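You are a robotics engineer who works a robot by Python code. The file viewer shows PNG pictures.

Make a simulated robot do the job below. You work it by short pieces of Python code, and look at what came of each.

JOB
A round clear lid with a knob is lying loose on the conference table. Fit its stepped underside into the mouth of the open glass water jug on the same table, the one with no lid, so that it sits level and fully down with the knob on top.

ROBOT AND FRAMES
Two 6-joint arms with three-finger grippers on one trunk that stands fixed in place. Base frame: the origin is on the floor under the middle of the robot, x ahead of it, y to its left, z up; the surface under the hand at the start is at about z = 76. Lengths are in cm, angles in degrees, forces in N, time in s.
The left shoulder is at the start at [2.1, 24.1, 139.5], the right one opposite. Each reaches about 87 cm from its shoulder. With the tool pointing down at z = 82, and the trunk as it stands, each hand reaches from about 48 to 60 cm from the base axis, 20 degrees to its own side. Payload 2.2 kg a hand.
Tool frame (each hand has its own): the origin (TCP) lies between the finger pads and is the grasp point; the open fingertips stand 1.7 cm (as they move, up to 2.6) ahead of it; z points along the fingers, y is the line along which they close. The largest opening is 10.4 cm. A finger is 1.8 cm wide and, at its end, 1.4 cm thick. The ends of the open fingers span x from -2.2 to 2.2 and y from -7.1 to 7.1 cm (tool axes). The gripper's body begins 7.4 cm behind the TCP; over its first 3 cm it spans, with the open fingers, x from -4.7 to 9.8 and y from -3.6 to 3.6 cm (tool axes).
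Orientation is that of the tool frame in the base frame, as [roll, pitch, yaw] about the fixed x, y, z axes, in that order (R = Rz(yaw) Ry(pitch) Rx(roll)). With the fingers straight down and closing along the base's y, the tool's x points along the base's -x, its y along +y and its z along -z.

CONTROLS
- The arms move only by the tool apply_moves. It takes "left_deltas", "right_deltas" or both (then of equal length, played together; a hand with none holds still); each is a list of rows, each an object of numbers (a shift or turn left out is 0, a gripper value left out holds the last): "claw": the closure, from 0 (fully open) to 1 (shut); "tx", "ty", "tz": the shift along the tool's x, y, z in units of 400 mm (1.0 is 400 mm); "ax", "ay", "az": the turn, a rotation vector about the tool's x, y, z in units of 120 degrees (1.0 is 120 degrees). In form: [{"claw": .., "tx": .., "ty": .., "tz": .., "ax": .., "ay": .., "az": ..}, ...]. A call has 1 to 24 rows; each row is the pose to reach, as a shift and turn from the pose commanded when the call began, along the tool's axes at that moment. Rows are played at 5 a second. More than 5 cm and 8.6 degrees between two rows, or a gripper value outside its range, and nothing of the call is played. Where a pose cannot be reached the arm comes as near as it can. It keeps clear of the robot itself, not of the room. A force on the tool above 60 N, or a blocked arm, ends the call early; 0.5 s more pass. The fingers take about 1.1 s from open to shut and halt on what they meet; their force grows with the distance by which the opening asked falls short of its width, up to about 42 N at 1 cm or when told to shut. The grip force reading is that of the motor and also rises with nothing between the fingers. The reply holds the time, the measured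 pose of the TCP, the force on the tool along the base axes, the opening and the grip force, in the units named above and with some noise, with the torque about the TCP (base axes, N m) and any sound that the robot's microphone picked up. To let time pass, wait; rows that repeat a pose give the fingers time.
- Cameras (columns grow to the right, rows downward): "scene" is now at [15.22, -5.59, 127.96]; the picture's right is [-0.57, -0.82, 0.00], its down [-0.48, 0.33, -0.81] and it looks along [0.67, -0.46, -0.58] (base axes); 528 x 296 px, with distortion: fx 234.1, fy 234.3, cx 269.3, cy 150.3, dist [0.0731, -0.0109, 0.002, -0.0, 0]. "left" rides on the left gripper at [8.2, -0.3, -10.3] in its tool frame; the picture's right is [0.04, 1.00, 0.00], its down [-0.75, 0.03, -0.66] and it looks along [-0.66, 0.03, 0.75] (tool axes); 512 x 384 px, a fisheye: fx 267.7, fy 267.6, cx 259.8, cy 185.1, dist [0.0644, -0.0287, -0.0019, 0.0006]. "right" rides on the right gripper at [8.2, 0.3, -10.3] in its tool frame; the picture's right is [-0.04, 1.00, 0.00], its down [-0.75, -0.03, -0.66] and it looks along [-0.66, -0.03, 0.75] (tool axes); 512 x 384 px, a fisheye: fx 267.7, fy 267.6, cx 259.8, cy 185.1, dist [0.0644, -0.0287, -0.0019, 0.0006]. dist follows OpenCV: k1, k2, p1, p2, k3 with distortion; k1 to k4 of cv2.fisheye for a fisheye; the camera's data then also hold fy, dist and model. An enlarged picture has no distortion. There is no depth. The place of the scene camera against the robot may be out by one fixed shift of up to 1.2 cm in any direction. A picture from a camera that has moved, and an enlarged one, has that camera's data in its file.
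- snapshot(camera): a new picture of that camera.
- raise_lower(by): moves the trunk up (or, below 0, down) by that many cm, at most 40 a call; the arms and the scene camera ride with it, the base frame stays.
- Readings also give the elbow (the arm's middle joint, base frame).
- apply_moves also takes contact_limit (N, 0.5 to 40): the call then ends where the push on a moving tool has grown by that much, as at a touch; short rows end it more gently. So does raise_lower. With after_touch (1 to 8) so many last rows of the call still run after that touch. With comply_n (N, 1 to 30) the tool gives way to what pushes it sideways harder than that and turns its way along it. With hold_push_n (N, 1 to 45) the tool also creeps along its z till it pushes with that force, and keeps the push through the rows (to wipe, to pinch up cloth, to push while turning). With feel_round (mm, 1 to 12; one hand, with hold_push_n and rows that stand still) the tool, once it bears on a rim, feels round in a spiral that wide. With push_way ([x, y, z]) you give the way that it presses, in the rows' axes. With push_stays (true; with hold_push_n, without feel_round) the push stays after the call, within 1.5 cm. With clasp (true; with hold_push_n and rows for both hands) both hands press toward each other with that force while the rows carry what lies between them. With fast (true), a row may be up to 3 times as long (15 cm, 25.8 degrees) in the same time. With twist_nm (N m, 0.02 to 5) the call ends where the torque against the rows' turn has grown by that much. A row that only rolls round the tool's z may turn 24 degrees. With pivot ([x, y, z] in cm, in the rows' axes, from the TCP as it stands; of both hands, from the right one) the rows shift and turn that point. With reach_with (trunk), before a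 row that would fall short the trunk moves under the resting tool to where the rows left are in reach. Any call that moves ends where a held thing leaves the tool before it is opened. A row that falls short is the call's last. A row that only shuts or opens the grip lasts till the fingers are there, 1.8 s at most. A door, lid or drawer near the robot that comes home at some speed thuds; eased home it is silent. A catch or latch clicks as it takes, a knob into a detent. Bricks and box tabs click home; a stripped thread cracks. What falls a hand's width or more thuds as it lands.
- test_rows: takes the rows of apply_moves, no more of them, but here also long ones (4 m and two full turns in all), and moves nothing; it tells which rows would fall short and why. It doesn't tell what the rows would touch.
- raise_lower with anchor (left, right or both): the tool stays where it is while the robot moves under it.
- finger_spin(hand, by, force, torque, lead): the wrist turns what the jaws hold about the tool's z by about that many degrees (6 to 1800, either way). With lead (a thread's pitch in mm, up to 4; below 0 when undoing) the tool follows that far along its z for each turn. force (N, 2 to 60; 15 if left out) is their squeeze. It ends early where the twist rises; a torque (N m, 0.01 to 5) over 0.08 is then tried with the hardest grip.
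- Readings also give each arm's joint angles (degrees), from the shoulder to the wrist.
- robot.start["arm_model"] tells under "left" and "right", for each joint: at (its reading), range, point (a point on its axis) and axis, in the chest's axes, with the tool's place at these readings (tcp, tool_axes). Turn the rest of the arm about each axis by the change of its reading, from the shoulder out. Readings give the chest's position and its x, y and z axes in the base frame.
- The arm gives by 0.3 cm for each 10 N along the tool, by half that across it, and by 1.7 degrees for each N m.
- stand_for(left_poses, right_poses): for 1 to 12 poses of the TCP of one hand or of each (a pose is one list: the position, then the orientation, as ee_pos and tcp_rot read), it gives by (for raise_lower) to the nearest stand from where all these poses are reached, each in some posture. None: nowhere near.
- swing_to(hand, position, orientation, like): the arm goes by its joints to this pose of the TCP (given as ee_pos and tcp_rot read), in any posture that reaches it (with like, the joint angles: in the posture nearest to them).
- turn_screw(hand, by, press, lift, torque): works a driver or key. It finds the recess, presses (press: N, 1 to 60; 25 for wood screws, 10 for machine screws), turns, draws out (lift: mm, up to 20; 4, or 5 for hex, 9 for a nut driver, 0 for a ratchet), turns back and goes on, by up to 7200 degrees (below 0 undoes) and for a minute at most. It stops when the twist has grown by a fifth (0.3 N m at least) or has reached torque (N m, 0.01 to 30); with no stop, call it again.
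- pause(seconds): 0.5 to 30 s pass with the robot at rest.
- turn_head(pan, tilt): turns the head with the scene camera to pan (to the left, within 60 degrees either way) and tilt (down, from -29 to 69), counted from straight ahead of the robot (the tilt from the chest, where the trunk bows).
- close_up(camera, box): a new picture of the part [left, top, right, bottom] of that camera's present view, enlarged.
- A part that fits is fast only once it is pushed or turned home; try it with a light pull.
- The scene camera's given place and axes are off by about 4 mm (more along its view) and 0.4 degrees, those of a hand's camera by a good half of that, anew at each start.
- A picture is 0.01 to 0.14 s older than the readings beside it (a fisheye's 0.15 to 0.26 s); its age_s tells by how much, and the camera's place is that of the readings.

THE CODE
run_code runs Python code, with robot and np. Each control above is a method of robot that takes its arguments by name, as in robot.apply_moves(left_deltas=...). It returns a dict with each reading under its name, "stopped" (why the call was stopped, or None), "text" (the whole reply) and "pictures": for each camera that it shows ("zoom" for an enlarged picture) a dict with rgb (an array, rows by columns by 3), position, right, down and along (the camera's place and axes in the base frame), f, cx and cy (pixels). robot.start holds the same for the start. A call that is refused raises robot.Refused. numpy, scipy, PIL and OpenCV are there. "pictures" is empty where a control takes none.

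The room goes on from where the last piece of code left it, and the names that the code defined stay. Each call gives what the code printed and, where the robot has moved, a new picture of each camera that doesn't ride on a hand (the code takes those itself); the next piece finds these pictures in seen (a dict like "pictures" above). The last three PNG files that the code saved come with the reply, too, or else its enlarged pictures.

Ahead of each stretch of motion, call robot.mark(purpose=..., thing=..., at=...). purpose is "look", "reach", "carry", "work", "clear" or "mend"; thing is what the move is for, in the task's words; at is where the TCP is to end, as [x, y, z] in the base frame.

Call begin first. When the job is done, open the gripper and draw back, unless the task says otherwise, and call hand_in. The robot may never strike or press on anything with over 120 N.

Request:
begin()

```text
The code runs in /workdir/runs/start0.
clock: 0.0
left_ee_pos: [50.09, 23.92, 98.77]
left_tcp_rot: [180.0, 0.0, -179.9]
left_ft_force: [0.1, -0.5, -0.6]
left_moment: [-0.03, -0.01, -0.01]
left_gripper_width: 10.42
left_finger_force: 0.0
left_joint angles: [26.2, 0.0, 0.0, 88.1, 0.0, -114.0, 0.0]
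left_elbow: [19.97, 24.08, 109.57]
right_ee_pos: [26.3, -37.1, 105.63]
right_tcp_rot: [-180.0, 0.0, 180.0]
right_ft_force: [0.3, 0.4, -0.1]
right_moment: [0.01, 0.0, -0.03]
right_gripper_width: 10.39
right_finger_force: 0.0
right_joint angles: [-20.0, 75.2, 0.0, 136.7, 65.3, -86.3, 44.8]
right_elbow: [2.07, -57.15, 130.24]
trunk travel left (down, up): [-58.7, 15.5]
chest position: [0.23, 0.08, 139.48]
chest axes: [[1.0, 0.0, -0.0059], [0.0, 1.0, 0.0001], [0.0059, -0.0001, 1.0]]
head pan, tilt: [-34.4, 35.4]
at 0 s; pictures: scene
```

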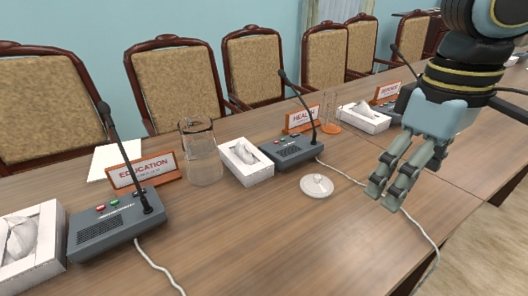

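```python
import numpy as np, cv2
from PIL import Image
print(robot.start.keys())
s=robot.start
print(s['arm_model'])
p=s['pictures']['scene']
print({k:v for k,v in p.items() if k!='rgb'})
z1=robot.close_up(camera='scene',box=[160,105,250,195])
z2=robot.close_up(camera='scene',box=[287,155,347,215])
for z in (z1,z2):
    print({k:v for k,v in z['pictures']['zoom'].items() if k!='rgb'}, z['pictures']['zoom']['rgb'].shape)
Image.fromarray(z1['pictures']['zoom']['rgb']).save('a.png')
Image.fromarray(z2['pictures']['zoom']['rgb']).save('b.png')
l=robot.snapshot(camera='left');r=robot.snapshot(camera='right')
Image.fromarray(np.hstack([l['pictures']['left']['rgb'],r['pictures']['right']['rgb']])).save('c.png')
print({k:v for k,v in r['pictures']['right'].items() if k!='rgb'})
print({k:v for k,v in l['pictures']['left'].items() if k!='rgb'})
```

```text
dict_keys(['stopped', 'text', 'clock', 'left_ee_pos', 'left_tcp_rot', 'left_ft_force', 'left_moment', 'left_gripper_width', 'left_finger_force', 'left_joint angles', 'left_elbow', 'right_ee_pos', 'right_tcp_rot', 'right_ft_force', 'right_moment', 'right_gripper_width', 'right_finger_force', 'right_joint angles', 'right_elbow', 'trunk travel left (down, up)', 'chest position', 'chest axes', 'head pan, tilt', 'pictures', 'arm_model'])
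{'left': {'at': [26.22, 0.0, 0.0, 88.09, 0.0, -113.98, 0.0], 'range': [[-66.0, 170.0], [-23.0, 147.0], [0.0, 0.0], [2.0, 144.0], [-164.0, 164.0], [-115.0, 115.0], [-172.0, 172.0]], 'point': [[1.96, 17.04, 0.02], [1.96, 24.14, 0.02], [6.51, 24.13, -9.21], [19.86, 24.13, -29.42], [30.35, 24.13, -28.01], [49.98, 24.13, -19.14], [50.01, 24.13, -24.64]], 'axis': [[0.0, -1.0, 0.0001], [0.897, 0.0001, 0.442], [0.0, 0.0, 0.0], [0.0, -1.0, 0.0001], [-0.9112, 0.0, -0.4119], [0.0, -1.0, 0.0001], [-0.006, 0.0001, 1.0]], 'slides': [False, False, False, False, False, False, False], 'tcp': [50.11, 24.13, -40.36], 'tool_axes': [[-1.0, 0.0, -0.006], [0.0, 1.0, -0.0001], [0.006, -0.0001, -1.0]]}, 'right': {'at': [-19.98, 75.21, 0.0, 136.71, 65.32, -86.34, 44.84], 'range': [[-66.0, 170.0], [-23.0, 147.0], [0.0, 0.0], [2.0, 144.0], [-164.0, 164.0], [-115.0, 115.0], [-172.0, 172.0]], 'point': [[1.96, -17.0, 0.03], [1.96, -24.1, 0.03], [1.06, -34.06, -2.44], [1.83, -57.29, -9.24], [10.9, -52.17, -11.1], [26.15, -37.01, -12.39], [26.19, -37.01, -17.89]], 'axis': [[0.0, -1.0, 0.0001], [-0.9399, 0.0, 0.3415], [0.0, 0.0, 0.0], [0.3302, -0.2551, 0.9088], [0.7079, 0.7038, -0.0597], [0.7052, -0.709, 0.0042], [0.0059, -0.0001, -1.0]], 'slides': [False, False, False, False, False, False, False], 'tcp': [26.28, -37.01, -33.6], 'tool_axes': [[-1.0, 0.0, -0.0059], [0.0, 1.0, -0.0001], [0.0059, -0.0001, -1.0]]}}
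{'position': array([ 15.22,  -5.59, 127.96]), 'right': array([-5.653e-01, -8.249e-01,  1.000e-04]), 'down': array([-0.4786,  0.3279, -0.8145]), 'along': array([ 0.6718, -0.4605, -0.5802]), 'f': 234.1, 'cx': 269.3, 'cy': 150.3, 'fy': 234.3, 'dist': array([ 0.0731, -0.0109,  0.002 , -0.    ,  0.    ]), 'model': 'radial', 'age_s': 0.044}
{'position': array([ 15.22,  -5.59, 127.96]), 'right': array([-5.653e-01, -8.249e-01,  1.000e-04]), 'down': array([-0.4786,  0.3279, -0.8145]), 'along': array([ 0.6718, -0.4605, -0.5802]), 'f': 773.5, 'cx': 473.6, 'cy': 149.2, 'age_s': 0.044} (296, 528, 3)
{'position': array([ 15.22,  -5.59, 127.96]), 'right': array([-5.653e-01, -8.249e-01,  1.000e-04]), 'down': array([-0.4786,  0.3279, -0.8145]), 'along': array([ 0.6718, -0.4605, -0.5802]), 'f': 1164.4, 'cx': 28.5, 'cy': -23.1, 'age_s': 0.044} (296, 528, 3)
{'position': array([ 18.08, -36.68, 116.13]), 'right': array([0.0396, 0.9992, 0.0012]), 'down': array([ 0.7536, -0.0307,  0.6565]), 'along': array([ 0.6561, -0.0251, -0.7542]), 'f': 267.7, 'cx': 259.8, 'cy': 185.1, 'fy': 267.6, 'dist': array([ 0.0644, -0.0287, -0.0019,  0.0006]), 'model': 'fisheye', 'age_s': 0.236}
{'position': array([ 41.75,  23.77, 109.13]), 'right': array([-4.030e-02,  9.992e-01, -4.000e-04]), 'down': array([0.7539, 0.0306, 0.6562]), 'along': array([ 0.6558,  0.0261, -0.7546]), 'f': 267.7, 'cx': 259.8, 'cy': 185.1, 'fy': 267.6, 'dist': array([ 0.0644, -0.0287, -0.0019,  0.0006]), 'model': 'fisheye', 'age_s': 0.186}
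at 0 s; pictures: a.png, b.png, c.png
```

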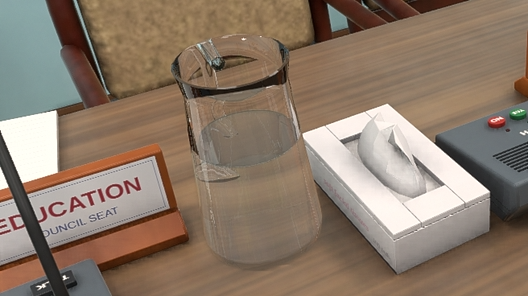

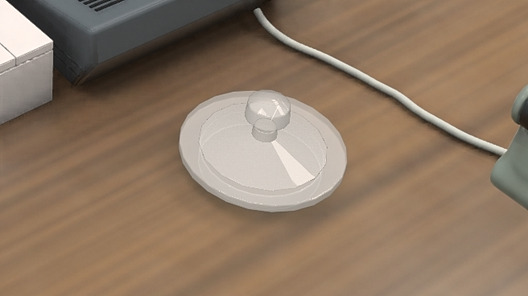

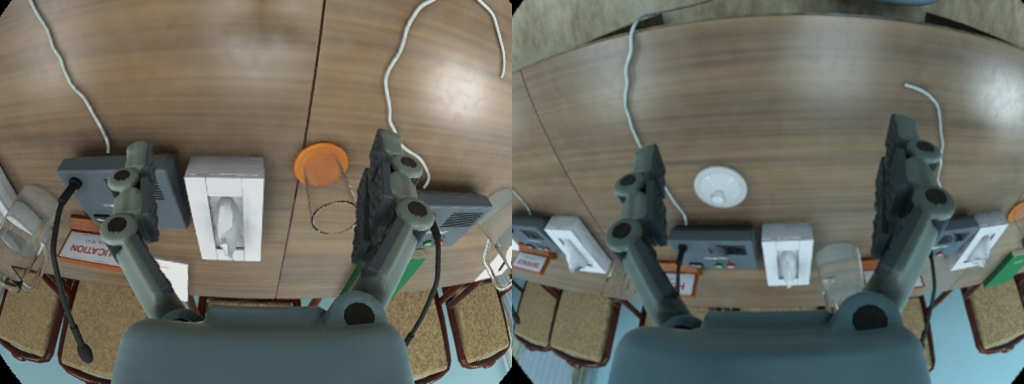

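```python
from scipy.spatial.transform import Rotation as Rot
from scipy.optimize import least_squares
def ray(p,u,v):
    if 'dist' in p and p.get('model') is not None:
        K=np.array([[p['f'],0,p['cx']],[0,p.get('fy',p['f']),p['cy']],[0,0,1]])
        pt=np.array([[[u,v]]],float)
        if p['model']=='fisheye': x,y=cv2.fisheye.undistortPoints(pt,K,np.array(p['dist']))[0,0]
        else: x,y=cv2.undistortPoints(pt,K,np.array(p['dist']))[0,0]
    else:
        x=(u-p['cx'])/p['f'];y=(v-p['cy'])/p['f']
    d=x*p['right']+y*p['down']+p['along']
    return d/np.linalg.norm(d)
def onz(p,u,v,z):
    d=ray(p,u,v);return p['position']+d*(z-p['position'][2])/d[2]
def proj(p,X):
    X=np.atleast_2d(X)-p['position']
    c=np.stack([X@p['right'],X@p['down'],X@p['along']],1)
    if 'dist' in p and p.get('model') is not None:
        K=np.array([[p['f'],0,p['cx']],[0,p.get('fy',p['f']),p['cy']],[0,0,1]])
        if p['model']=='fisheye': return cv2.fisheye.projectPoints(c[None],np.zeros(3),np.zeros(3),K,np.array(p['dist']))[0][0]
        return cv2.projectPoints(c,np.zeros(3),np.zeros(3),K,np.array(p['dist']))[0][:,0]
    return np.stack([c[:,0]/c[:,2]*p['f']+p['cx'],c[:,1]/c[:,2]*p['f']+p['cy']],1)
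def tri(obs):
    A=np.zeros((3,3));b=np.zeros(3)
    for p,u,v in obs:
        d=ray(p,u,v);M=np.eye(3)-np.outer(d,d);A+=M;b+=M@p['position']
    X=np.linalg.solve(A,b)
    return X,[np.linalg.norm(np.cross(X-p['position'],ray(p,u,v))) for p,u,v in obs]
def zoom(cam,box):
    return robot.close_up(camera=cam,box=box)['pictures']['zoom']
def save(p,name,k=2):
    im=p['rgb'] if isinstance(p,dict) else p
    Image.fromarray(cv2.resize(im,None,fx=k,fy=k,interpolation=cv2.INTER_CUBIC)).save(name)
ZJ=z1['pictures']['zoom'];ZL=z2['pictures']['zoom']
print(onz(ZL,263,152,77),onz(ZJ,262,235,76))
RL=zoom('right',[168,157,248,217])
RJ=zoom('right',[270,230,390,320])
SJ=zoom('scene',[153,107,241,156])
save(RL,'a.png');save(RJ,'b.png');save(SJ,'c.png')
print(RL['f'],RJ['f'],SJ['f'])
```

```text
[ 50.46547189 -47.45954319  77.        ] [ 75.14404242 -20.968343    76.        ]
1644.6 970.3 1419.4
at 0 s; pictures: a.png, b.png, c.png
```

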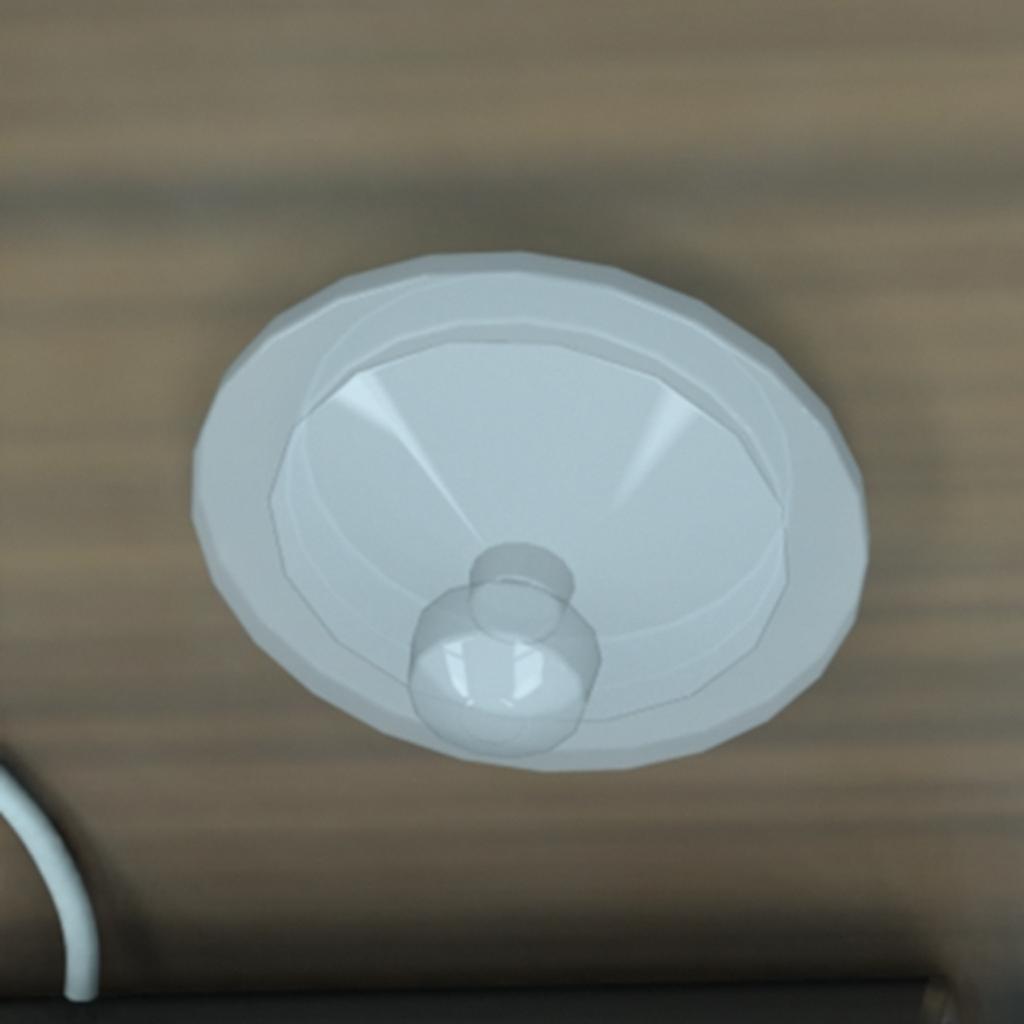

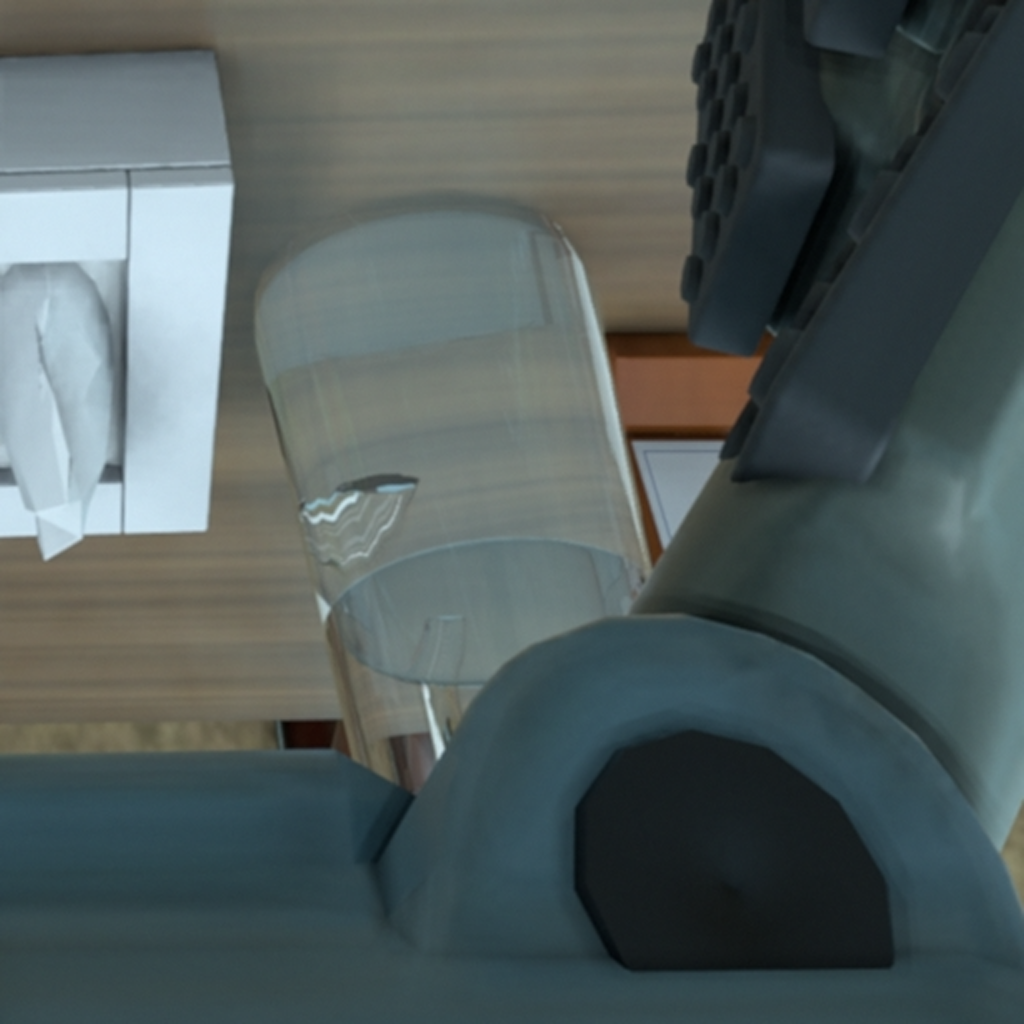

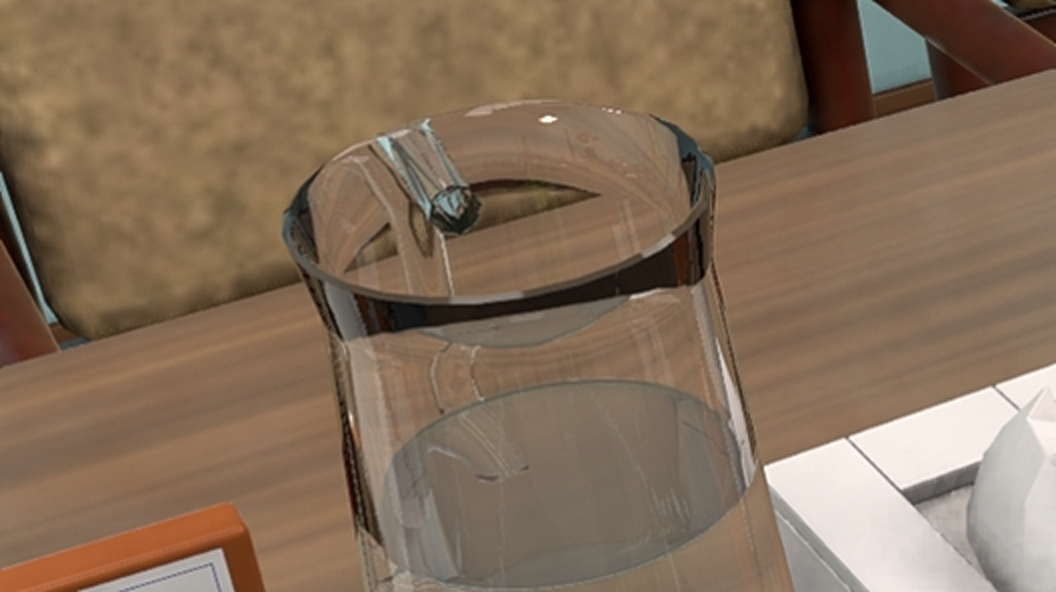

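```python
LJ=zoom('left',[0,225,80,305])
LK=zoom('left',[452,180,512,300])
SL=zoom('scene',[294,166,340,205])
save(LJ,'a.png');save(LK,'b.png');save(SL,'c.png')
for p in (LJ,LK,SL): print({k:v for k,v in p.items() if k!='rgb'})
```

```text
{'position': array([ 41.75,  23.77, 109.13]), 'right': array([-4.030e-02,  9.992e-01, -4.000e-04]), 'down': array([0.7539, 0.0306, 0.6562]), 'along': array([ 0.6558,  0.0261, -0.7546]), 'f': 686.9, 'cx': 1045.7, 'cy': -45.0, 'age_s': 0.186}
{'position': array([ 41.75,  23.77, 109.13]), 'right': array([-4.030e-02,  9.992e-01, -4.000e-04]), 'down': array([0.7539, 0.0306, 0.6562]), 'along': array([ 0.6558,  0.0261, -0.7546]), 'f': 760.3, 'cx': -604.6, 'cy': 19.8, 'age_s': 0.186}
{'position': array([ 15.22,  -5.59, 127.96]), 'right': array([-5.653e-01, -8.249e-01,  1.000e-04]), 'down': array([-0.4786,  0.3279, -0.8145]), 'along': array([ 0.6718, -0.4605, -0.5802]), 'f': 1787.4, 'cx': -98.1, 'cy': -119.0, 'age_s': 0.044}
at 0 s; pictures: a.png, b.png, c.png
```

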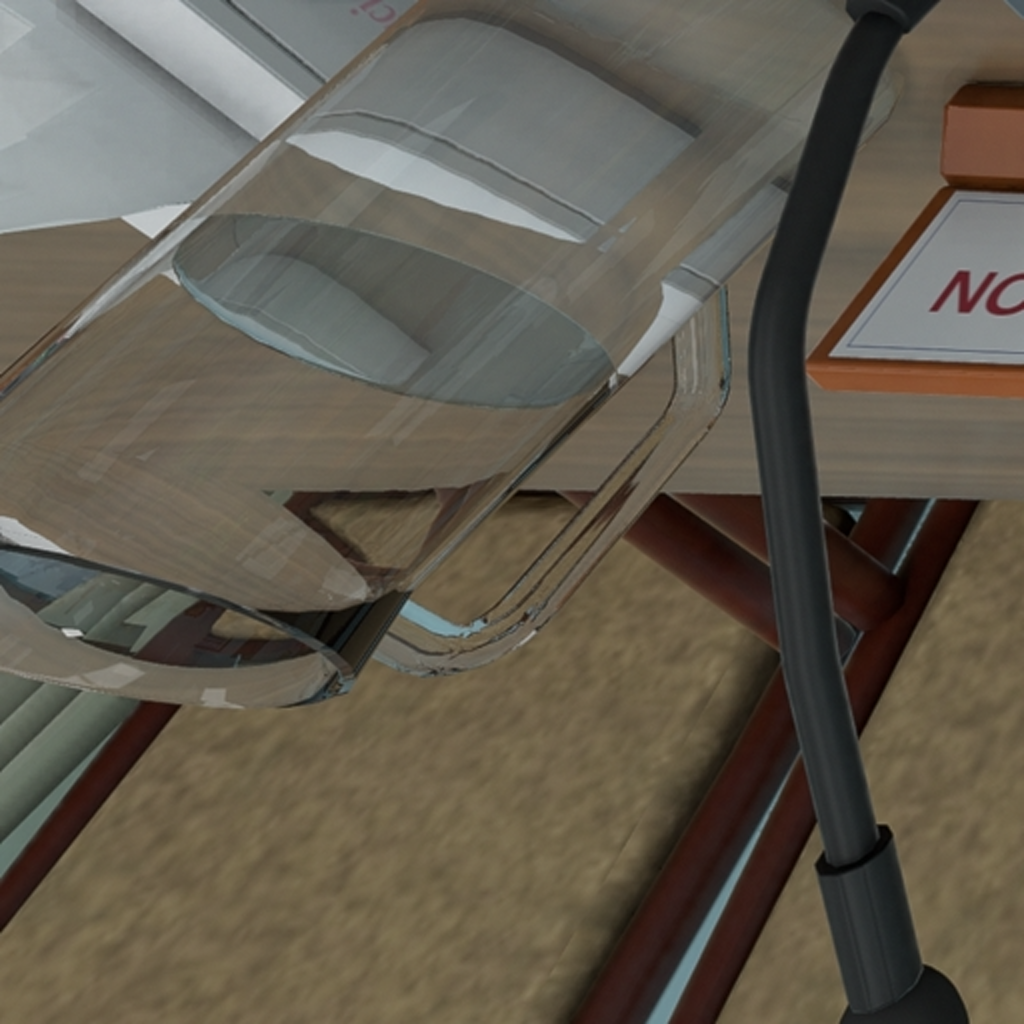

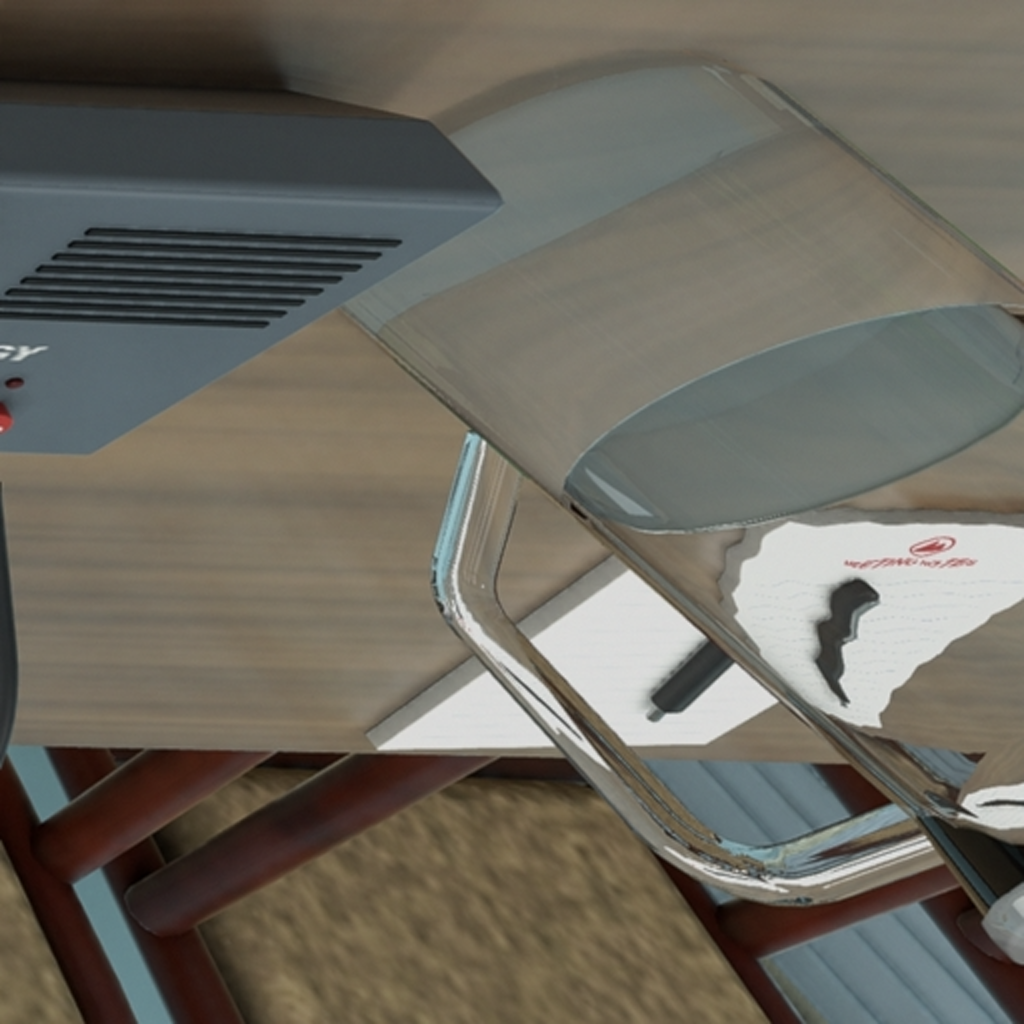

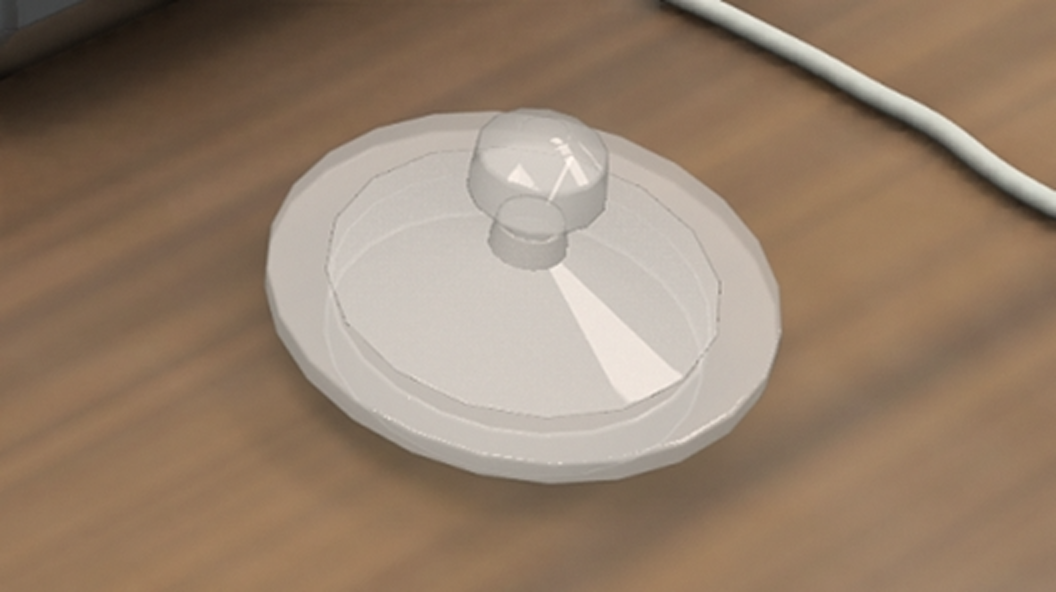

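```python
def h(pts): return (np.array(pts,float)+0.5)/2-0.5
def circ_res(p,pts,c,r):
    th=np.linspace(0,2*np.pi,721)
    X=np.stack([c[0]+r*np.cos(th),c[1]+r*np.sin(th),np.full_like(th,c[2])],1)
    uv=proj(p,X)
    out=[]
    for q in pts:
        d=np.linalg.norm(uv[:-1]-q,axis=1);i=np.argmin(d)
        t=uv[i+1]-uv[i-1 if i else -2];t/=np.linalg.norm(t)
        e=q-uv[i]
        out.append((t[0]*e[1]-t[1]*e[0])/p['f']*np.linalg.norm(X[i]-p['position']))
    return np.array(out)
def fitc(obs,x0,z=None):
    def f(x):
        c=[x[0],x[1],x[2] if z is None else z]
        return np.concatenate([circ_res(p,pts,c,x[3]) for p,pts in obs]+[[1e-6*(x[2]-x0[2])]])
    r=least_squares(f,x0,diff_step=1e-4)
    x=r.x.copy()
    if z is not None:x[2]=z
    return x.round(2),np.sqrt(np.mean(r.fun**2)).round(3)
lidR=h([(430,274),(520,271),(340,298),(700,322),(790,390),(630,769),(545,770),(705,750),(770,718),(822,675),(855,620),(314,692),(256,642),(213,583),(193,515)])
lidS=h([(555,464),(620,460),(685,440),(480,457),(410,435),(430,115),(500,110),(375,127),(327,152),(292,186),(272,225),(690,175),(735,210),(762,248),(778,290)])
print('lid both',fitc([(RL,lidR),(SL,lidS)],[50,-47,77,5]))
for z in (77,77.5,78):
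    print(z,fitc([(RL,lidR)],[50,-47,z,5],z),fitc([(SL,lidS)],[50,-47,z,5],z))
print('knob',tri([(RL,*h([505,668])),(SL,*h([538,172]))]))
print('stem base',tri([(RL,*h([521,580])),(SL,*h([528,243]))]))
rimS=h([(283,228),(292,200),(325,163),(375,137),(430,118),(480,106),(540,100),(600,105),(660,118),(700,145),(716,175),(703,213),(670,245),(610,273),(530,296),(450,304),(380,299),(325,283),(293,257)])
rimL=h([(0,545),(100,562),(200,592),(290,628),(340,660),(352,680),(330,699),(260,708),(180,703),(100,692),(0,668)])
print('rim both',fitc([(SJ,rimS),(LJ,rimL)],[75,-21,96,5]))
for z in (95,96,97,98): print(fitc([(SJ,rimS)],[75,-21,z,5],z))
watS=h([(382,490),(400,445),(450,410),(520,388),(590,380),(660,385),(720,410),(755,455),(740,505),(680,550),(600,577),(500,587),(420,570)])
watL=h([(174,262),(190,228),(240,214),(330,222),(430,252),(530,295),(595,340),(614,372),(590,398),(520,407),(430,398),(330,372),(240,328),(190,292)])
watR=h([(333,620),(350,585),(400,558),(470,541),(540,539),(600,548),(345,652),(390,675),(440,684)])
print('water SL',fitc([(SJ,watS),(LJ,watL)],[75,-21,88,5]))
print('water RL',fitc([(RJ,watR),(LJ,watL)],[75,-21,88,5]))
print('water SR',fitc([(SJ,watS),(RJ,watR)],[75,-21,88,5]))
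```

```text
lid both (array([ 51.16, -47.58,  77.9 ,   5.19]), np.float64(0.535))
77 (array([ 52.77, -48.2 ,  77.  ,   5.35]), np.float64(0.014)) (array([ 50.99, -47.86,  77.  ,   5.18]), np.float64(0.024))
77.5 (array([ 52.33, -48.05,  77.5 ,   5.29]), np.float64(0.014)) (array([ 50.64, -47.45,  77.5 ,   5.13]), np.float64(0.024))
78 (array([ 51.89, -47.91,  78.  ,   5.22]), np.float64(0.014)) (array([ 50.29, -47.03,  78.  ,   5.08]), np.float64(0.023))
knob (array([ 51.03644084, -47.58564198,  80.86678937]), [np.float64(0.6643553434651608), np.float64(0.6643553434651437)])
stem base (array([ 51.0893141 , -47.66102014,  78.88411586]), [np.float64(0.6691165033880289), np.float64(0.6691165033880255)])
rim both (array([ 75.63, -21.19,  96.14,   5.24]), np.float64(0.559))
(array([ 76.52, -21.81,  95.  ,   4.99]), np.float64(0.023))
(array([ 74.66, -21.32,  96.  ,   4.84]), np.float64(0.022))
(array([ 72.8 , -20.83,  97.  ,   4.69]), np.float64(0.022))
(array([ 70.94, -20.34,  98.  ,   4.54]), np.float64(0.021))
water SL (array([ 76.7 , -21.69,  87.77,   4.72]), np.float64(0.638))
water RL (array([ 77.22, -21.67,  87.91,   4.75]), np.float64(0.116))
water SR (array([ 74.43, -21.71,  88.82,   4.64]), np.float64(0.555))
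at 0 s; pictures: none, as the robot has not moved
```

```python
def sh(p,d,rv=np.zeros(3)):
    q=dict(p);q['position']=p['position']+d
    R=Rot.from_rotvec(np.radians(rv)).as_matrix()
    for k in('right','down','along'):q[k]=R@p[k]
    return q
def f(x):
    d=x[:3];lid=x[3:7];rim=x[7:11];wat=np.r_[x[7:9],x[11:13]]
    rs,rr,rl=x[13:16],x[16:19],x[19:22];dr,dl=x[22:25],x[25:28]
    S=lambda p:sh(p,d,rs);R_=lambda p:sh(p,dr,rr);L=lambda p:sh(p,dl,rl)
    res=[circ_res(R_(RL),lidR,lid[:3],lid[3]),circ_res(S(SL),lidS,lid[:3],lid[3]),
      circ_res(S(SJ),rimS,rim[:3],rim[3]),circ_res(L(LJ),rimL,rim[:3],rim[3]),
      circ_res(S(SJ),watS,wat[:3],wat[3]),circ_res(L(LJ),watL,wat[:3],wat[3]),circ_res(R_(RJ),watR,wat[:3],wat[3])]
    return np.concatenate([np.concatenate(res)/0.05,d/0.8,rs/0.3,rr/0.2,rl/0.2,dr/0.2,dl/0.2])
x0=np.r_[0,0,0,52,-48,78,5.2,77,-21.5,96,5,88,4.7,np.zeros(15)]+1e-2
r=least_squares(f,x0,x_scale=1.0,jac='3-point',diff_step=None)
print(r.x.round(2),np.sqrt(np.mean(r.fun**2)))
cov=np.linalg.inv(r.jac.T@r.jac);print(np.sqrt(np.diag(cov)).round(2))
X=r.x
print('knob',tri([(sh(RL,X[22:25],X[16:19]),*h([505,668])),(sh(SL,X[:3],X[13:16]),*h([538,172]))]))
for pose in ([52,-48,81,180,0,180],[77,-21.5,100,180,0,180],[77,-21.5,104,180,0,180]):
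    print(robot.stand_for(right_poses=[pose])['text'])
print(robot.stand_for(right_poses=[[52,-48,81,180,0,180],[77,-21.5,100,180,0,180],[77,-21.5,104,180,0,180]]))
```

```text
[ 6.600e-01 -2.400e-01  6.900e-01  5.180e+01 -4.783e+01  7.781e+01
  5.190e+00  7.689e+01 -2.178e+01  9.601e+01  4.950e+00  8.790e+01
  4.730e+00  1.000e-01 -1.300e-01  1.400e-01  5.000e-02  1.100e-01
 -5.000e-02  3.000e-02  2.100e-01 -1.100e-01  8.000e-02  4.000e-02
 -2.200e-01 -1.200e-01 -2.000e-02  1.800e-01] 1.1055820609135987
[0.25 0.31 0.24 0.27 0.29 0.31 0.04 0.35 0.23 0.19 0.03 0.22 0.03 0.12
 0.14 0.21 0.16 0.14 0.18 0.09 0.08 0.19 0.17 0.19 0.17 0.17 0.19 0.16]
knob (array([ 51.74690668, -47.80511523,  80.74488533]), [np.float64(0.012628300698141078), np.float64(0.012628300698144891)])
by: -30.0
by: None
by: None
{'stopped': None, 'text': 'by: None', 'by': None, 'pictures': {}}
at 0 s; pictures: scene
```

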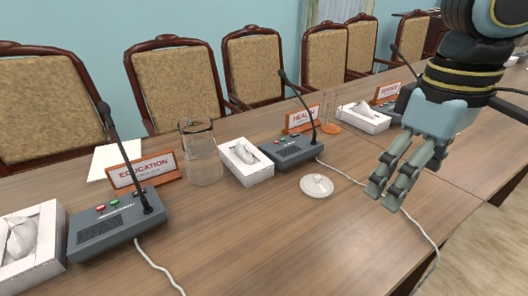

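```python
def Rtool(tilt,yaw,roll=0):
    R0=np.array([[-1,0,0],[0,1,0],[0,0,-1.]])
    return Rot.from_euler('z',yaw,degrees=True).as_matrix()@Rot.from_euler('y',-tilt,degrees=True).as_matrix()@R0@Rot.from_euler('z',roll,degrees=True).as_matrix()
def pose(p,R): return [float(v) for v in list(p)+list(Rot.from_matrix(R).as_euler('xyz',degrees=True))]
print(Rtool(30,0).round(2))
for t in (5,10,15,20,25,30,35,40,45,60):
    print(t,[robot.stand_for(right_poses=[pose([77,-21.8,z],Rtool(t,2))])['by'] for z in (100,104)],robot.stand_for(right_poses=[pose([51.8,-47.8,81.5],Rtool(t,-25))])['by'])
G=zoom('scene',[355,120,455,220]);save(G,'a.png',3)
G2=zoom('right',[90,100,450,340]);save(G2,'b.png',2)
```

```text
[[-0.87  0.    0.5 ]
 [ 0.    1.    0.  ]
 [-0.5   0.   -0.87]]
5 [None, None] -30.0
10 [None, None] -20.0
15 [None, None] -20.0
20 [None, None] -20.0
25 [None, None] -20.0
30 [-30.0, -20.0] -10.0
35 [-30.0, -20.0] -10.0
40 [-30.0, -30.0] -10.0
45 [-30.0, -30.0] -10.0
60 [-30.0, -30.0] -10.0
at 0 s; pictures: scene, a.png, b.png
```

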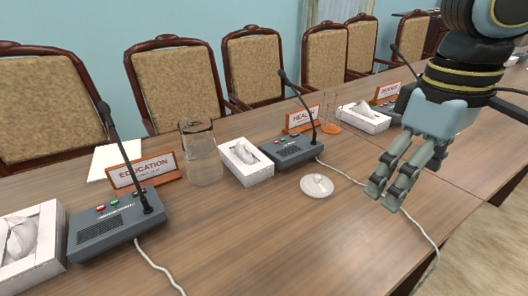

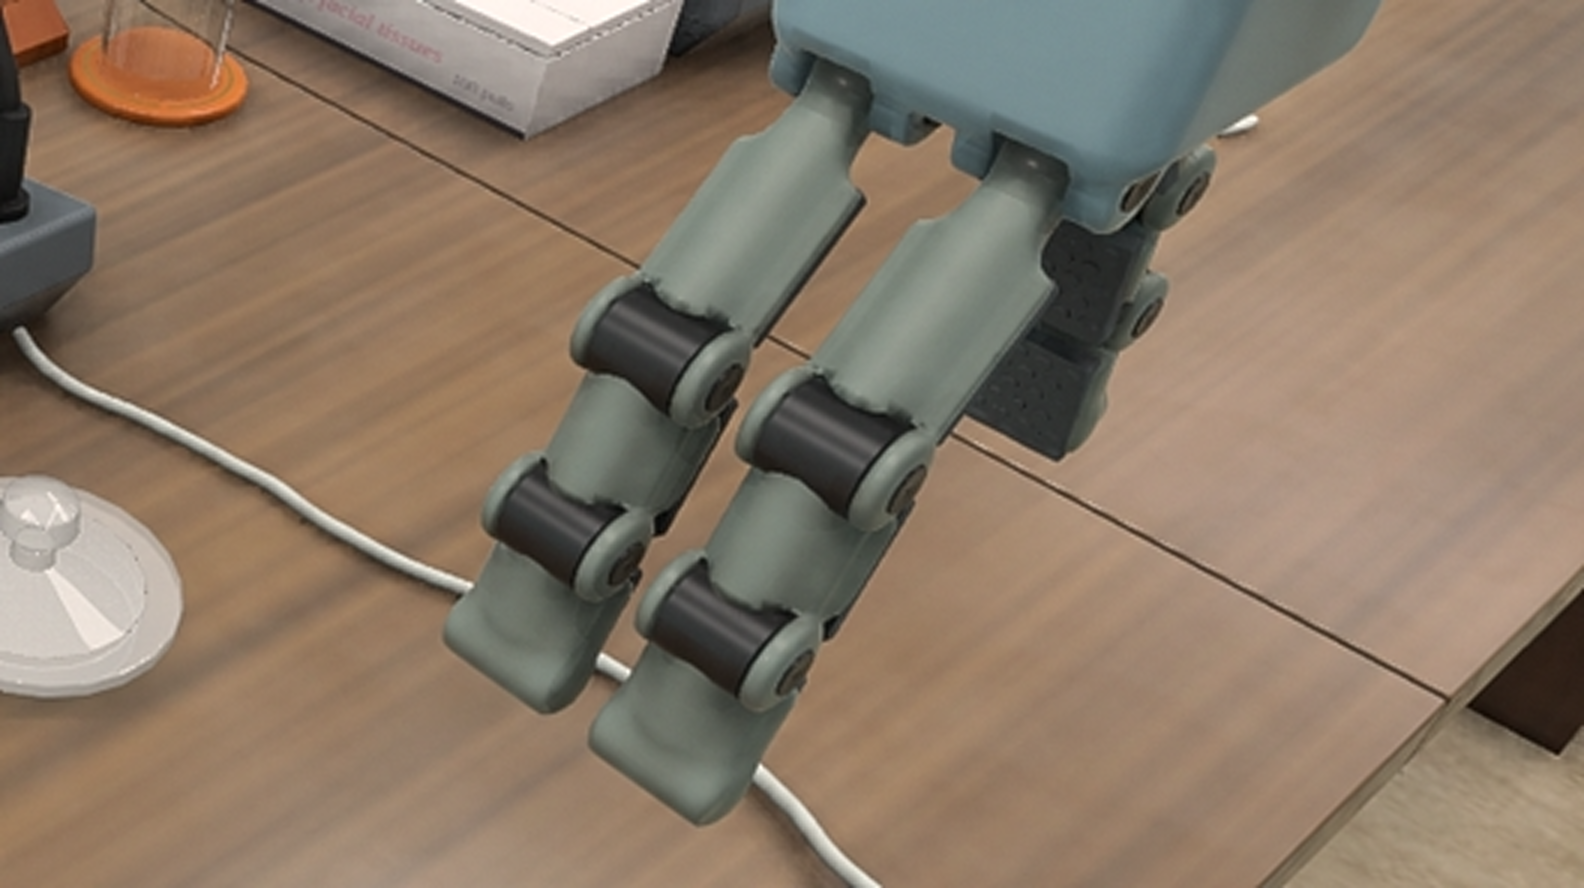

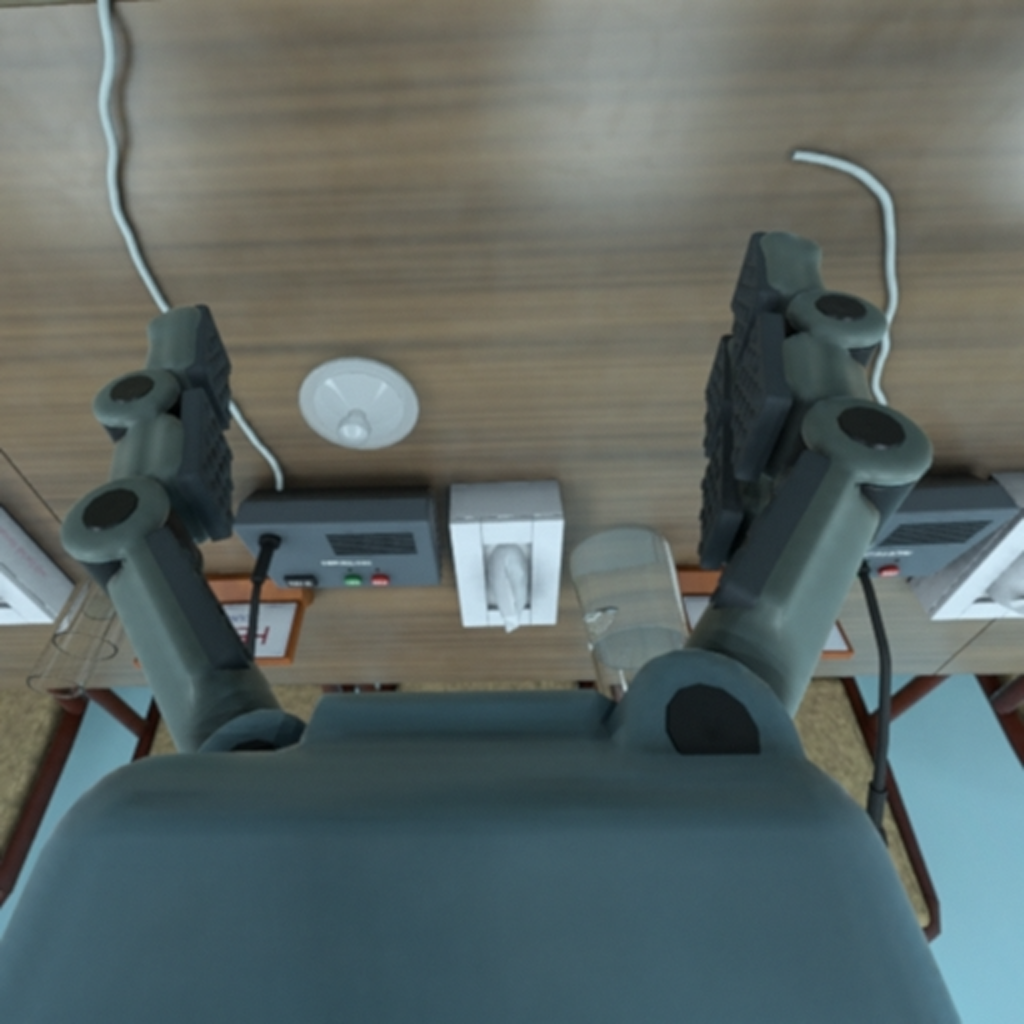

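```python
AM=s['arm_model']
def fk(side,q,chest=None):
    m=AM[side];R=np.eye(3);t=np.zeros(3);pts=[]
    for i in range(7):
        a=np.array(m['axis'][i]);p0=np.array(m['point'][i]);pts.append(R@p0+t)
        if np.linalg.norm(a)<.5: continue
        Ri=Rot.from_rotvec(a/np.linalg.norm(a)*np.radians(q[i]-m['at'][i])).as_matrix()
        t=t+R@(p0-Ri@p0);R=R@Ri
    P=R@np.array(m['tcp'])+t;T=R@np.array(m['tool_axes']).T
    cp,ca=chest if chest is not None else (np.array(s['chest position']),np.array(s['chest axes']).T)
    return cp+ca@P,ca@T,[cp+ca@p for p in pts]
print(fk('right',AM['right']['at'])[:2])
def ik(side,P,R,q0,chest=None):
    idx=[0,1,3,4,5,6];rg=np.array(AM[side]['range'])[idx]
    def f(x):
        q=np.zeros(7);q[idx]=x;p,T,_=fk(side,q,chest)
        return np.r_[p-P,20*Rot.from_matrix(T@R.T).as_rotvec()]
    r=least_squares(f,np.clip(np.array(q0)[idx],rg[:,0]+.01,rg[:,1]-.01),bounds=(rg[:,0],rg[:,1]))
    q=np.zeros(7);q[idx]=r.x
    return q,np.linalg.norm(r.fun)
def cur(st,side='right'):
    return np.array(st[side+'_ee_pos']),Rot.from_euler('xyz',st[side+'_tcp_rot'],degrees=True).as_matrix()
def row(P0,R0,P,R,claw=None):
    t=R0.T@(np.array(P)-P0)/40;a=np.degrees(Rot.from_matrix(R0.T@R).as_rotvec())/120
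    d=dict(tx=t[0],ty=t[1],tz=t[2],ax=a[0],ay=a[1],az=a[2])
    if claw is not None:d['claw']=claw
    return {k:float(v) for k,v in d.items()}
P0,R0=cur(s)
for P,R in (([51,-47.5,82],Rtool(30,-25)),([51,-47.5,82],Rtool(30,0)),([76,-21.8,100.5],Rtool(30,2)),([76,-21.8,100.5],Rtool(35,2)),([76,-21.8,100.5],Rtool(25,2))):
    q,e=ik('right',np.array(P),R,AM['right']['at']);print(q.round(),round(e,2))
    print(robot.test_rows(right_deltas=[row(P0,R0,P,R)])['text'])
```

```text
(array([ 26.31176 , -36.92664 , 105.721247]), array([[-1.00003481e+00, -5.90000000e-07,  0.00000000e+00],
       [ 5.90000000e-07,  1.00000001e+00,  0.00000000e+00],
       [ 0.00000000e+00,  0.00000000e+00, -1.00003482e+00]]))
[ 11.  22.   0.  67.  12. -51.  21.] 0.0
every row is in reach
[ 12.  27.   0.  63.  36. -48. -16.] 0.0
every row is in reach
[ 67.  -2.   0.  11.  -0. -47.  -1.] 0.19
right hand would fall short: row 1 (row 1: joint 5 at its end (1 is at the shoulder); short by 43.0 cm and 24.0 degrees; the last pose is in reach with the trunk moved by -5.0 cm; with reach_with the robot looks for a place from which the rows are in reach)
[ 57.  -2.   0.  30.  -0. -51.  -1.] 0.0
every row is in reach
[ 68.  -2.   0.  11.  -0. -51.  -0.] 1.22
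right hand would fall short: row 1 (row 1: joint 5 at its end (1 is at the shoulder); short by 44.1 cm and 21.0 degrees; the last pose is in reach with the trunk moved by -5.0 cm; with reach_with the robot looks for a place from which the rows are in reach)
at 0 s; pictures: scene
```

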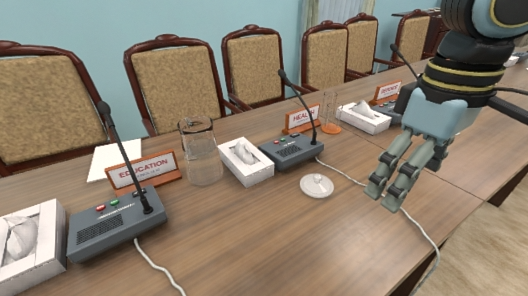

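```python
S0=sh(s['pictures']['scene'],X[:3],X[13:16]);L0=l['pictures']['left'];Rr0=r0=robot.snapshot(camera='right')['pictures']['right']
print('mic base',onz(S0,314,143,81),'mic2',onz(S0,147,210,81),'left obstacles',onz(L0,130,155,79),onz(L0,227,157,80),onz(L0,320,145,76))
print('mic2 tip',tri([(S0,103,107),(L0,86,353)]))
robot.mark(purpose='reach',thing='round clear lid',at=[26.3,-37.1,96.6])
st=robot.raise_lower(by=-9)
print(st['text'])
R1=robot.snapshot(camera='right')['pictures']['right'];save(R1,'a.png')
```

```text
mic base [ 65.87362835 -59.56984511  81.        ] mic2 [67.35948823 -3.0554017  81.        ] left obstacles [62.91826911  5.7727199  79.        ] [62.29253761 20.21937426 80.        ] [62.33655719 33.48289078 76.        ]
mic2 tip (array([ 85.17139099,  -2.7916393 , 102.43736602]), [np.float64(0.17634407883999664), np.float64(0.17634407883999742)])
clock: 1.7
left_ee_pos: [50.14, 24.1, 89.89]
left_tcp_rot: [180.0, 0.0, -179.9]
left_ft_force: [0.1, 0.5, 0.2]
left_moment: [0.02, -0.03, 0.01]
left_gripper_width: 10.42
left_finger_force: 0.1
left_joint angles: [26.5, -0.1, 0.0, 89.1, -0.1, -114.4, 0.0]
left_elbow: [20.1, 24.15, 100.71]
right_ee_pos: [26.34, -37.08, 96.71]
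right_tcp_rot: [-180.0, 0.0, 180.0]
right_ft_force: [0.8, -0.3, 1.2]
right_moment: [-0.01, -0.02, -0.02]
right_gripper_width: 10.39
right_finger_force: 0.0
right_joint angles: [-21.9, 80.3, 0.0, 137.3, 66.5, -81.3, 47.1]
right_elbow: [3.24, -58.0, 124.1]
trunk travel left (down, up): [-49.7, 24.5]
chest position: [0.47, -0.12, 130.57]
chest axes: [[0.9998, 0.0, -0.0202], [0.0, 1.0, 0.0001], [0.0202, -0.0001, 0.9998]]
head pan, tilt: [-34.4, 35.4]
at 2 s; pictures: scene, a.png
```

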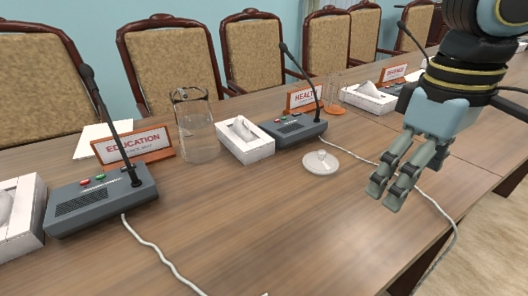

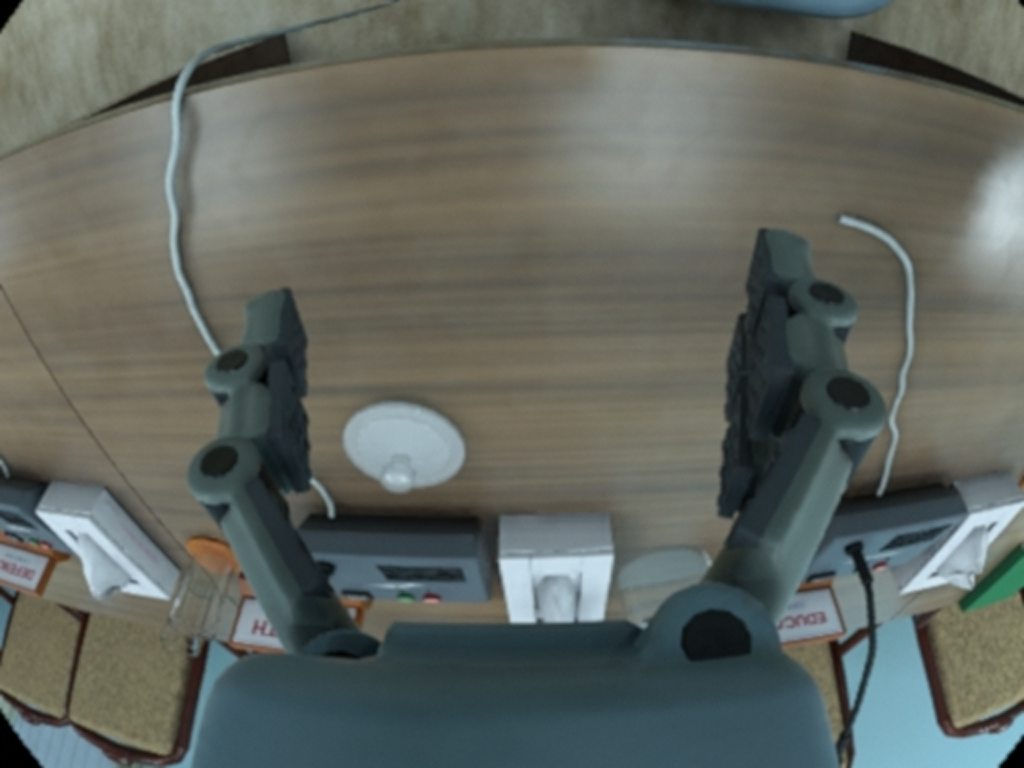

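```python
RL1=zoom('right',[167,188,237,258]);SJ1=zoom('scene',[146,76,234,125]);SL1=zoom('scene',[298,142,344,181])
save(RL1,'a.png');save(SJ1,'b.png');save(SL1,'c.png')
def chest(st): return np.array(st['chest position']),np.array(st['chest axes']).T
q0=st['right_joint angles']
for t in (27,30,32):
  for P in ([51,-47.8,82],[76,-21.8,100.5],[76,-21.8,104]):
    q,e=ik('right',np.array(P),Rtool(t,0),[30,10,0,60,0,-50,0],chest(st));print(t,P,q.round(),round(e,2))
```

```text
27 [51, -47.8, 82] [ 10.  34.   0.  81.  36. -64.  -6.] 0.0
27 [76, -21.8, 100.5] [ 65.  -2.   0.  34.  -2. -71.   2.] 0.0
27 [76, -21.8, 104] [ 66.  -2.   0.  38.  -2. -76.   2.] 0.0
30 [51, -47.8, 82] [  8.  34.   0.  82.  37. -60.  -5.] 0.0
30 [76, -21.8, 100.5] [ 61.  -2.   0.  40.  -2. -70.   2.] 0.0
30 [76, -21.8, 104] [ 63.  -2.   0.  44.  -2. -75.   2.] 0.0
32 [51, -47.8, 82] [  7.  35.   0.  82.  37. -58.  -5.] 0.0
32 [76, -21.8, 100.5] [ 59.  -2.   0.  44.  -2. -70.   2.] 0.0
32 [76, -21.8, 104] [ 61.  -2.   0.  47.  -2. -75.   2.] 0.0
at 2 s; pictures: a.png, b.png, c.png
```

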